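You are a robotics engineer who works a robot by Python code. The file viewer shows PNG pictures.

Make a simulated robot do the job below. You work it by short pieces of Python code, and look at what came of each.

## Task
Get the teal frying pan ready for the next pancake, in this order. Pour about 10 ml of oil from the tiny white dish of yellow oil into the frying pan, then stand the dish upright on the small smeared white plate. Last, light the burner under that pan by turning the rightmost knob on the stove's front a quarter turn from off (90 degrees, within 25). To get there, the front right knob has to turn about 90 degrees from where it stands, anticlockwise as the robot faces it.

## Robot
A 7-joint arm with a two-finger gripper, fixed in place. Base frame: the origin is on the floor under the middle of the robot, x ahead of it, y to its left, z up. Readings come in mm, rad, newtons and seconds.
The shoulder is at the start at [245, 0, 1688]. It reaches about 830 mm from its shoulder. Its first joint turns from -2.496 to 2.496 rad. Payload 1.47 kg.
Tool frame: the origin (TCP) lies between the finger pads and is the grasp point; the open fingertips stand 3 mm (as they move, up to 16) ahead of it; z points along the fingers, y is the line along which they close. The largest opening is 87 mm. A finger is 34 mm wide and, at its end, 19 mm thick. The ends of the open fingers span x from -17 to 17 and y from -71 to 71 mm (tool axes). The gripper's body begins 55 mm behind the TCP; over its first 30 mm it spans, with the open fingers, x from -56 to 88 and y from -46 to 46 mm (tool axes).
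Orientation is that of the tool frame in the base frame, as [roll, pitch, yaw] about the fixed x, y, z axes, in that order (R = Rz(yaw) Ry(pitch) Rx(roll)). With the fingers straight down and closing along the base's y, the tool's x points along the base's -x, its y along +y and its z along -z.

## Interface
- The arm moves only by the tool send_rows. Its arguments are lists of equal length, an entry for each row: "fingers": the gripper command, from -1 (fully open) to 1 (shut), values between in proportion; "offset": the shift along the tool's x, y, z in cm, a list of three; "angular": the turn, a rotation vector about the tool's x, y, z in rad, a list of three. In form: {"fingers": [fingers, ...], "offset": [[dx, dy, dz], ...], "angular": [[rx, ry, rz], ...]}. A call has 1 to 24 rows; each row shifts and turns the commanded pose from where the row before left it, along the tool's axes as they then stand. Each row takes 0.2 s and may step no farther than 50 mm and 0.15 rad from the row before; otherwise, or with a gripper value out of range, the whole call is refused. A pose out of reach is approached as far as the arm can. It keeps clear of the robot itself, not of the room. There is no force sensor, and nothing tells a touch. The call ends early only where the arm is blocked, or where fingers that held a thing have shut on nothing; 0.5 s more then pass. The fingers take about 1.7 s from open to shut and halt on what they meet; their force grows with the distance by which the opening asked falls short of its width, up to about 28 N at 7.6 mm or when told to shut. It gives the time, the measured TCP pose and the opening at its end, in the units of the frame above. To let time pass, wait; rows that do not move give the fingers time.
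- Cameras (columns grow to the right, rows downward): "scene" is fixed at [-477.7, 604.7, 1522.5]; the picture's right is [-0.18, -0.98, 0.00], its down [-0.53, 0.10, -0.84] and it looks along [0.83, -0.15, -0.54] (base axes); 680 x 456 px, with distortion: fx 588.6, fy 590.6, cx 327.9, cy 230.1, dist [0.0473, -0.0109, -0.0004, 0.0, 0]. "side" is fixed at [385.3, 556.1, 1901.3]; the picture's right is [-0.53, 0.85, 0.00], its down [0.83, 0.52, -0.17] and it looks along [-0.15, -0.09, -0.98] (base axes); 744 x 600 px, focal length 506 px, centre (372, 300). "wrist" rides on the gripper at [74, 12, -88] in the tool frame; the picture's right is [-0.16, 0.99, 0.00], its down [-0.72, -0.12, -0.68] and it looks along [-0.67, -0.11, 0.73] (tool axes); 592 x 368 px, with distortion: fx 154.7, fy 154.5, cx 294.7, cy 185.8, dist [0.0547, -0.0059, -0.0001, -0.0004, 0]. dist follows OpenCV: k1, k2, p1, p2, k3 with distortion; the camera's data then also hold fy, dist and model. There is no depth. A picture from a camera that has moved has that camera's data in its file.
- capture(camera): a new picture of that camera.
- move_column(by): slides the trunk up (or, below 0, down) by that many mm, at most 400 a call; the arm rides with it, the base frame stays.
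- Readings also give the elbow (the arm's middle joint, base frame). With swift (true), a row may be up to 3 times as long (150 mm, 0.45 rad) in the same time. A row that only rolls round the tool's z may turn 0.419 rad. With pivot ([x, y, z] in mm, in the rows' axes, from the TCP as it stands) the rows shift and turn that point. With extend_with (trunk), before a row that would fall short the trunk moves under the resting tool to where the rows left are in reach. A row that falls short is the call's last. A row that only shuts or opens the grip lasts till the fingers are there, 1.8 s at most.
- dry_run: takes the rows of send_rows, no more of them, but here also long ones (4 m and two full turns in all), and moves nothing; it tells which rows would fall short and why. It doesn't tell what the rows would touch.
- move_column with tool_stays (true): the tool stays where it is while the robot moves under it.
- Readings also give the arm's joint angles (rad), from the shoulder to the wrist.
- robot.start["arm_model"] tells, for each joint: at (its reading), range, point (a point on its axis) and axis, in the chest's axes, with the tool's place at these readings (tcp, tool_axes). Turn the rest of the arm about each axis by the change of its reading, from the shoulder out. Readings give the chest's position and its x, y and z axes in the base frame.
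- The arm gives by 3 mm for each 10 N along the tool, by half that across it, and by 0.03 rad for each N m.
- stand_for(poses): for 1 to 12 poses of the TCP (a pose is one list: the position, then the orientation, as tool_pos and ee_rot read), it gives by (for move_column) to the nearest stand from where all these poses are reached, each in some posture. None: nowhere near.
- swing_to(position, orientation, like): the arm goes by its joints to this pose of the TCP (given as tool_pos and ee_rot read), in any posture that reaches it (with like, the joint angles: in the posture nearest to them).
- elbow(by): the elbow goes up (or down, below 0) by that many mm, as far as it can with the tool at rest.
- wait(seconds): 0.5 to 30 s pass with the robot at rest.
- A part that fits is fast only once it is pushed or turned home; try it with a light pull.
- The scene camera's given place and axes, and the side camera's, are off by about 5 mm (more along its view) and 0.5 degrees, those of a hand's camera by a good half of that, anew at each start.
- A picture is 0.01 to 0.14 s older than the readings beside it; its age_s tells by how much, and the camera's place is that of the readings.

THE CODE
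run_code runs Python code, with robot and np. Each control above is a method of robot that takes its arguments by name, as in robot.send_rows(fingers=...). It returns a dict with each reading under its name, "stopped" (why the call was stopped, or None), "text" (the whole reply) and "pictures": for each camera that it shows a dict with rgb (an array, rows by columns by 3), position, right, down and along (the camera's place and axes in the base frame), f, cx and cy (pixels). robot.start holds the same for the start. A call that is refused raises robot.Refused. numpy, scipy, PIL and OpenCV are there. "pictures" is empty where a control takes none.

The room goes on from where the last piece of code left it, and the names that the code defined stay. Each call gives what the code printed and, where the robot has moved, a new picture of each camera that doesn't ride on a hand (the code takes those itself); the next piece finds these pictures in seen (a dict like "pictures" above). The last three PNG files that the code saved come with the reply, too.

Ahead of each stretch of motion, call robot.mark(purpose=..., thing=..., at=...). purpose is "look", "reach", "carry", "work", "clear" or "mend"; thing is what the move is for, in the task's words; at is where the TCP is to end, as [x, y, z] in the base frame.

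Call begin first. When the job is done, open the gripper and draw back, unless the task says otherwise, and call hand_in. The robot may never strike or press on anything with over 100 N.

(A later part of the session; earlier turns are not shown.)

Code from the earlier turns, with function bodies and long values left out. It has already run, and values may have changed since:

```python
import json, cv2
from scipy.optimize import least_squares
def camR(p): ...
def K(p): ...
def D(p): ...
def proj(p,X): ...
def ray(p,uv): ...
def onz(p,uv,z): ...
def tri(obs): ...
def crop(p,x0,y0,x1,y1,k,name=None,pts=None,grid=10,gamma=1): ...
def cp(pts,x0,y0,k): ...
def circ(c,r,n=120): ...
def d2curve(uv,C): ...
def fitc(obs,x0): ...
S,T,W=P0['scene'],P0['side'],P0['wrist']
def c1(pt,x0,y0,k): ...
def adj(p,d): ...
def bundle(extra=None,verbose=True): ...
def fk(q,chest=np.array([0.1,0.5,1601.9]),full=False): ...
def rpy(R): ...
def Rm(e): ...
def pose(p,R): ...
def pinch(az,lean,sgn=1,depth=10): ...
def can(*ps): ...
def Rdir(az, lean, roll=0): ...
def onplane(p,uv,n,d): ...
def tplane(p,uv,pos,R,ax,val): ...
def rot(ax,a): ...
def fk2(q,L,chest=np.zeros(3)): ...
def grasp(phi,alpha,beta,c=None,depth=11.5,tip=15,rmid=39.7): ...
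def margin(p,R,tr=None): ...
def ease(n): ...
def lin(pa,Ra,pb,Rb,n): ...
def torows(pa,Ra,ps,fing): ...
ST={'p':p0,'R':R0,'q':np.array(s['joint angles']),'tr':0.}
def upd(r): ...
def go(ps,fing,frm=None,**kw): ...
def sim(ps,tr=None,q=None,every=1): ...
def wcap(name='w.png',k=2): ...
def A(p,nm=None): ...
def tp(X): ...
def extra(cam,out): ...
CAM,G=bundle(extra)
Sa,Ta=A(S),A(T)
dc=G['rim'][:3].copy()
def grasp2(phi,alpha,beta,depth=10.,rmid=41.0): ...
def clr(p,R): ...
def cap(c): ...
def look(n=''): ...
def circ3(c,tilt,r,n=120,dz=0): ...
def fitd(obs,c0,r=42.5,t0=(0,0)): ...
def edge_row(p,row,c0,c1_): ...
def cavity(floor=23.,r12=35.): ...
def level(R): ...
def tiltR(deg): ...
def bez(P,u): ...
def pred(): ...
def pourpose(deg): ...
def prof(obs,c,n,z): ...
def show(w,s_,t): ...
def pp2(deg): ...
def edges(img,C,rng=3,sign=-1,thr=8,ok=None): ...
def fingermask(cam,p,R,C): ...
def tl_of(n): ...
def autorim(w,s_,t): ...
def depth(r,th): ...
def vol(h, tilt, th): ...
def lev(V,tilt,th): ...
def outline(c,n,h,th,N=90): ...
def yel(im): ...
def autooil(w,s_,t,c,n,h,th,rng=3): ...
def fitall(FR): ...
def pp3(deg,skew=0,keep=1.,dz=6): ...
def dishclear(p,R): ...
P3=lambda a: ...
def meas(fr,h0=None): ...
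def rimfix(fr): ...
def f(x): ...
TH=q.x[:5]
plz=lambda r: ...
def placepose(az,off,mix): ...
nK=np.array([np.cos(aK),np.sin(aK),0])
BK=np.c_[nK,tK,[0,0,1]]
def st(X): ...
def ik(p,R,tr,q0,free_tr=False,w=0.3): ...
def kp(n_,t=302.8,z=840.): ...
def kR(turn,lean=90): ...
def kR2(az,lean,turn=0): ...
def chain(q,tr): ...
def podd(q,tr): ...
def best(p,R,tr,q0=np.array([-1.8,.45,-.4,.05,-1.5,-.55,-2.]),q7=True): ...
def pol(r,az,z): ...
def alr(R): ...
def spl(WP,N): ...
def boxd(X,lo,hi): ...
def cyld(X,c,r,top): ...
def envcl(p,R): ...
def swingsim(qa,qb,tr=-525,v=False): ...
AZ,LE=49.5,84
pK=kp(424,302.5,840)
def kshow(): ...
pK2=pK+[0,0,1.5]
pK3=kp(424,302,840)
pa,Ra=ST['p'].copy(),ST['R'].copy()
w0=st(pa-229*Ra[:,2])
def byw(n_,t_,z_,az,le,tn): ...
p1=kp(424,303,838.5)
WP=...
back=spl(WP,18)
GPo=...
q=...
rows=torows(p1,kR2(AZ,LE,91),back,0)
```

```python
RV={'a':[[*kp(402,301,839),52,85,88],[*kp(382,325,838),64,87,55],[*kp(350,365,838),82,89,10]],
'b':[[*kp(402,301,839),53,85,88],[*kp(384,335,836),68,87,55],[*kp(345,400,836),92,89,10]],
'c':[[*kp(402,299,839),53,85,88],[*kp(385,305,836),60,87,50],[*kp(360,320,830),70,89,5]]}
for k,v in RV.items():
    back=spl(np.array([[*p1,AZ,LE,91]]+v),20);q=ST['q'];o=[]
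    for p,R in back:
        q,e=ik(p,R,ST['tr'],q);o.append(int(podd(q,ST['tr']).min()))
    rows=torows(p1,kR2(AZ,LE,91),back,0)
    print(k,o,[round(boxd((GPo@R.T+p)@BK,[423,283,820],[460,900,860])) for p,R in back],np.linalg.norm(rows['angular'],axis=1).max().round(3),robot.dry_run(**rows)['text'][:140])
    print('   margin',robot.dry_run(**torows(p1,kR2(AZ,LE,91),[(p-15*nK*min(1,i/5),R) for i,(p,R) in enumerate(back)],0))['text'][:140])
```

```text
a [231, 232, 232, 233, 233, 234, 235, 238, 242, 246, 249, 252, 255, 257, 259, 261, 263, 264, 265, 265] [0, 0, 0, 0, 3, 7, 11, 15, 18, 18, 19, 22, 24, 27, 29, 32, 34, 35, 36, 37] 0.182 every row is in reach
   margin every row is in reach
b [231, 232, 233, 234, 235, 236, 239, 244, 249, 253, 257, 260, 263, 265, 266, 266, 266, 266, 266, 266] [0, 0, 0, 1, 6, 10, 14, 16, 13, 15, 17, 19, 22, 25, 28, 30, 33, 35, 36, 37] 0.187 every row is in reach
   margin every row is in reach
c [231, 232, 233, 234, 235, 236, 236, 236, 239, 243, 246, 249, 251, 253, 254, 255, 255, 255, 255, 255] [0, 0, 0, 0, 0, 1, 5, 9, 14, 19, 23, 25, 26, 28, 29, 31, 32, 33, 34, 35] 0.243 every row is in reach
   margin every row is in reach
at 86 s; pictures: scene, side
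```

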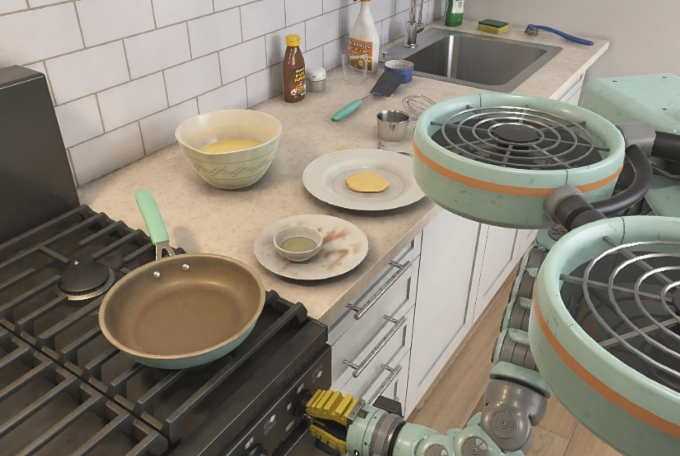

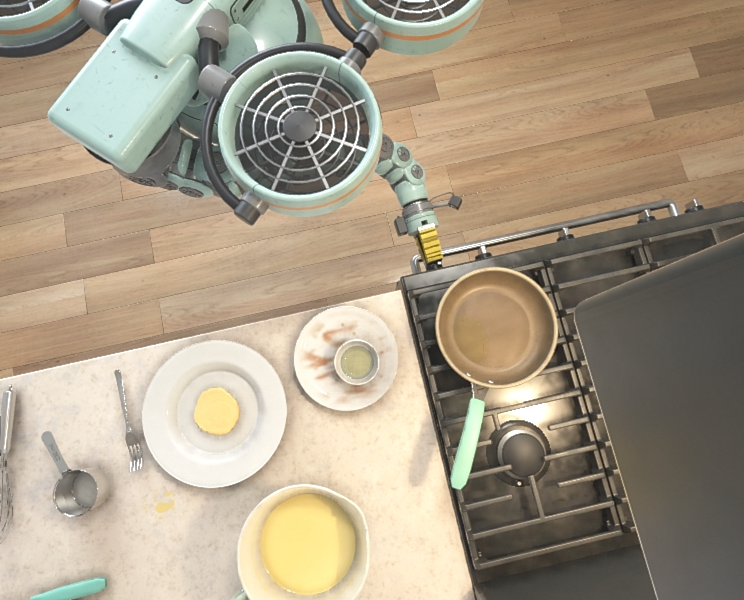

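```python
back=spl(np.array([[*pK3,AZ,LE,91],[*kp(401,301,839),53,85,89],[*kp(381,335,837),68,87,63],[*kp(330,400,838),94,89,30]]),22)
fing=np.r_[.25,[.25]*11,np.linspace(.1,-1,8),[-1]*3];ps=[(pK3,kR2(AZ,LE,91))]+back
rows=torows(*ps[0],ps,fing);d=robot.dry_run(**rows)['text'];mx=np.linalg.norm(rows['angular'],axis=1).max();print(d,mx)
if d.startswith('every') and mx<.15:
    robot.mark(purpose='clear',thing='rightmost knob on the stove front',at=[float(v) for v in back[-1][0]])
    r=go(ps,fing,frm=ps[0]);print(st(ST['p']),podd(ST['q'],ST['tr']).min())
    F26=look();crop(F26[0],0,0,592,368,2,'a.png',gamma=.7,grid=50);crop(F26[1],85,200,385,456,4,'b.png',gamma=.8,grid=50);crop(F26[2],285,235,570,420,5,'c.png',grid=50)
```

```text
every row is in reach 0.14912284954128627
None t 92.1 [-49.0, 517.4, 839.4] [1.603, -1.049, -3.105] w 86.7 [-1.478, 0.447, -0.553, -0.131, -2.107, -0.389, -1.428] elbow [77.9, 230.6, 925.5] tr -526.7
err [1.2 1.3 1.4] [ 0.07  0.12 -0.31]
[331.7 400.1 839.4] 266.4718169119414
at 92 s; pictures: scene, side, a.png, b.png, c.png
```

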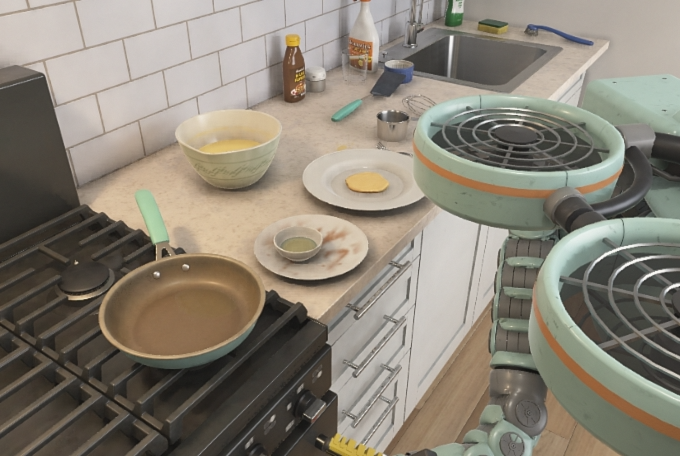

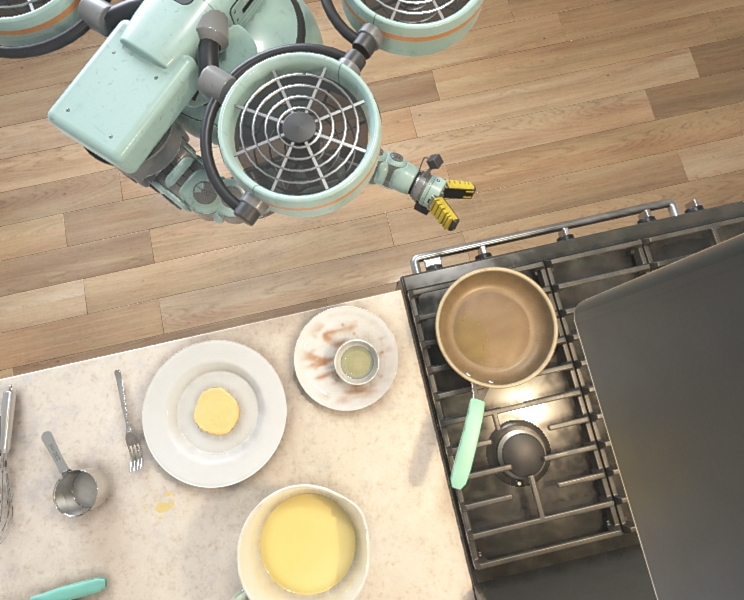

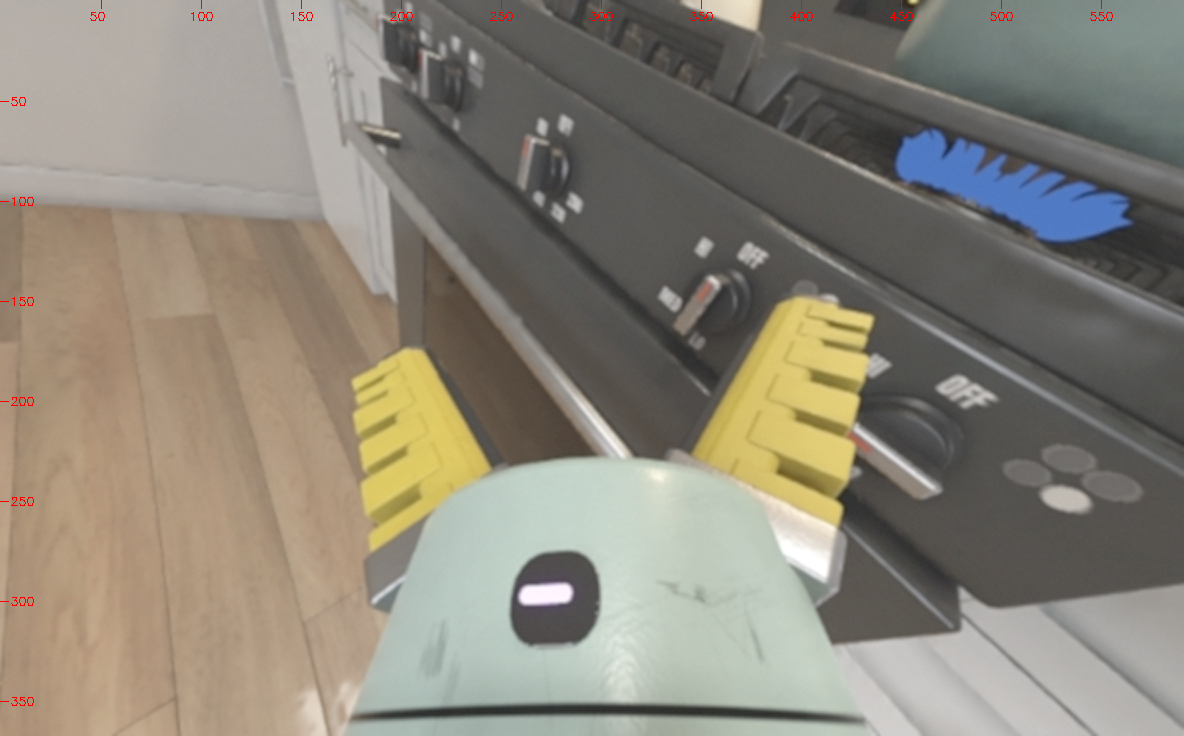

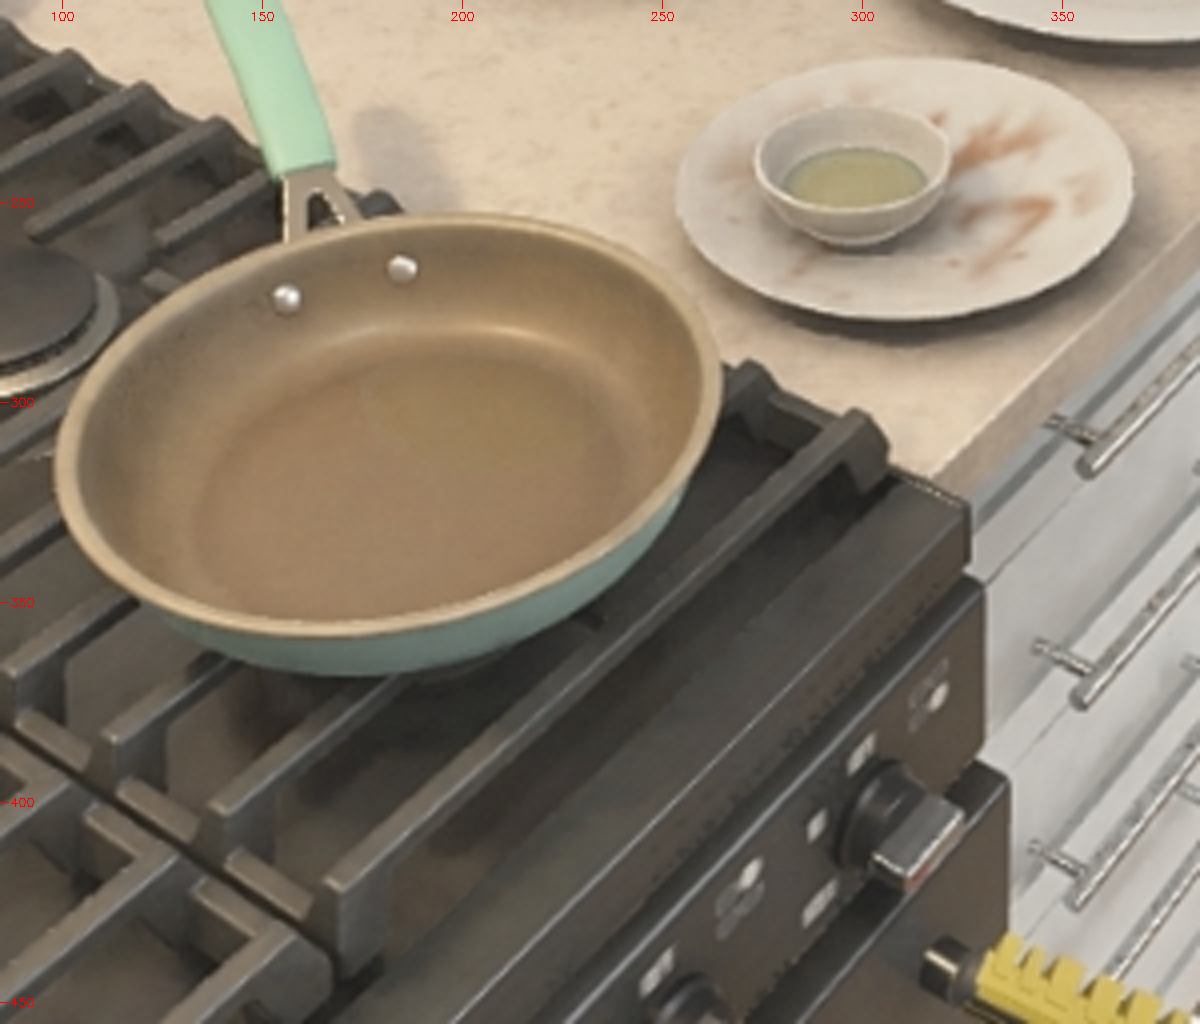

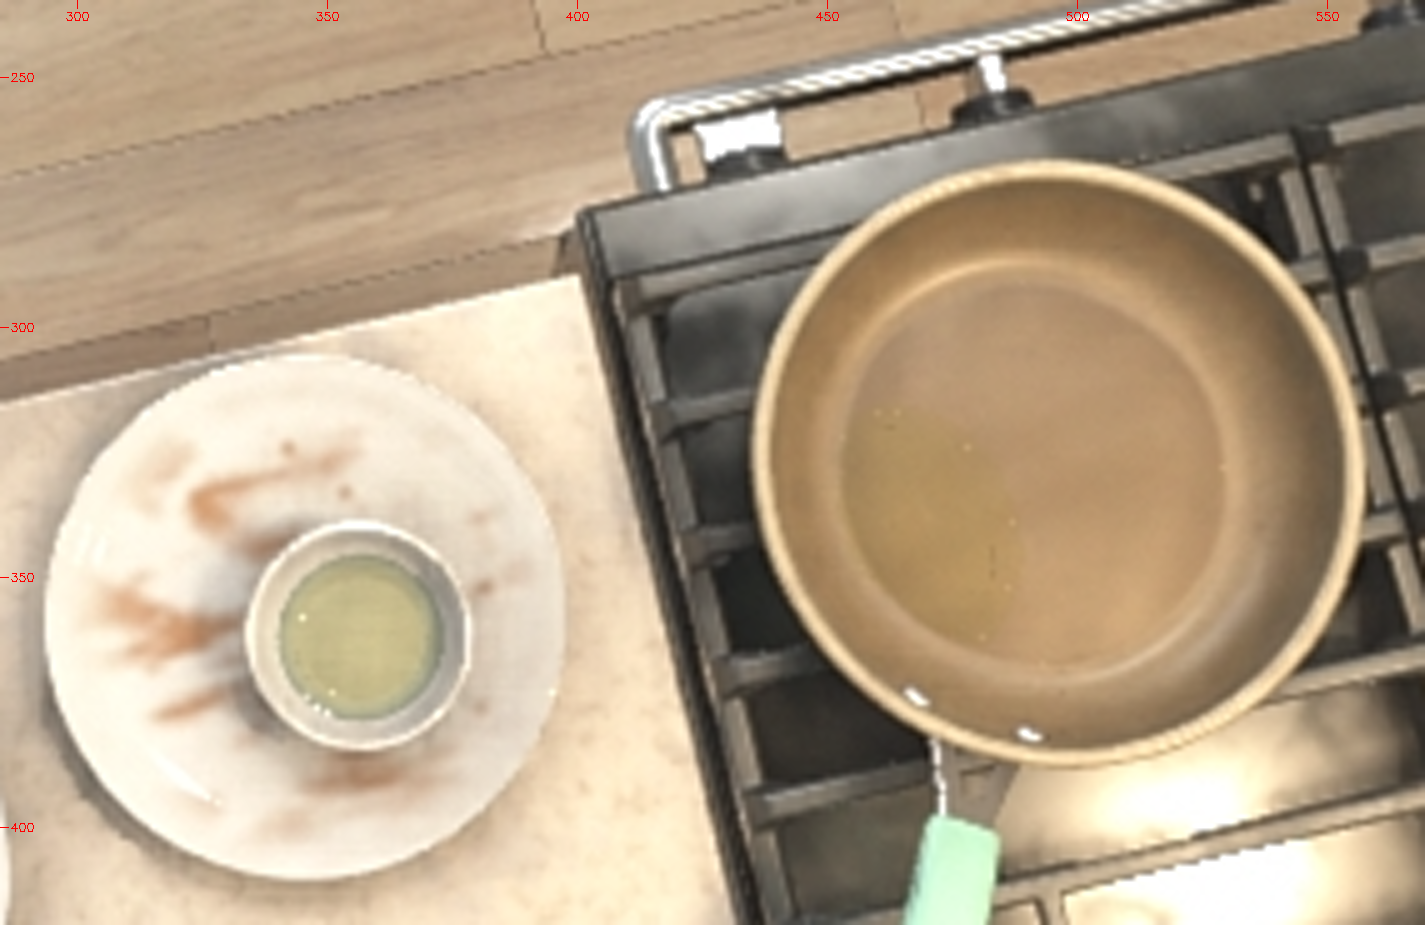

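```python
X=st(onplane(A(F26[0]),cp([(858,442),(925,494)],0,0,2),nK,423.5));print(X,np.degrees(np.arctan2(X[0,1]-X[1,1],X[0,2]-X[1,2])))
def ring(im_s,im_t,x0,img,sign,rng,inner=None):
    x=np.array(x0,float)
    for k in range(2):
        obs=[]
        for cam,im in [(Sa,im_s),(Ta,im_t)]:
            C=proj(cam,circ(x[:3],x[3],90));ok=None
            if inner is not None:
                I=proj(cam,circ(inner[:3],39.8)).astype(np.float32);ok=np.array([cv2.pointPolygonTest(I,(float(u),float(v)),True)>1.5 for u,v in C])
            obs.append((cam,edges(img(im),C,rng,sign,6,ok)))
        x=least_squares(lambda y:np.concatenate([d2curve(uv,proj(p,circ(y[:3],y[3]))) for p,uv in obs]),x,loss='soft_l1',f_scale=.3).x
    return x
bl=lambda im:im['rgb'][...,2].astype(float)
rimE=fitc([(Sa,cp([(754,160),(790,118),(850,104),(915,114),(952,158),(920,196),(850,212),(785,198)],85,200,4)),(Ta,cp([(244,635),(278,552),(358,519),(438,550),(473,635),(440,717),(360,751),(277,717)],285,235,5))],[360,503,951,42])[0]
o0=ring(S,T,G['oil'],bl,1,2,dc);o1=ring(F26[1],F26[2],np.r_[rimE[:3]-[0,0,16],31],bl,1,2,rimE)
print(rimE.round(1),(o0-np.r_[dc,0]).round(1),(o1-np.r_[rimE[:3],0]).round(1))
dh=(o0[2]-dc[2])-(o1[2]-rimE[2]);print(dh,dh*np.pi*31**2/1000,depth(o1[3],TH)-depth(o0[3],TH))
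```

```text
[[423.5 311.9 836. ]
 [423.5 284.6 836.4]] 90.83943853371228
[360.9 501.5 954.2  42.6] [ -0.9  -0.1 -13.2  36. ] [ -0.1   0.2 -16.6  31.5]
3.447277116456462 10.407572785853862 6.395447816142921
at 92 s; pictures: none, as the robot has not moved
```

Request:
hand_in()

```text
Handed in.
```

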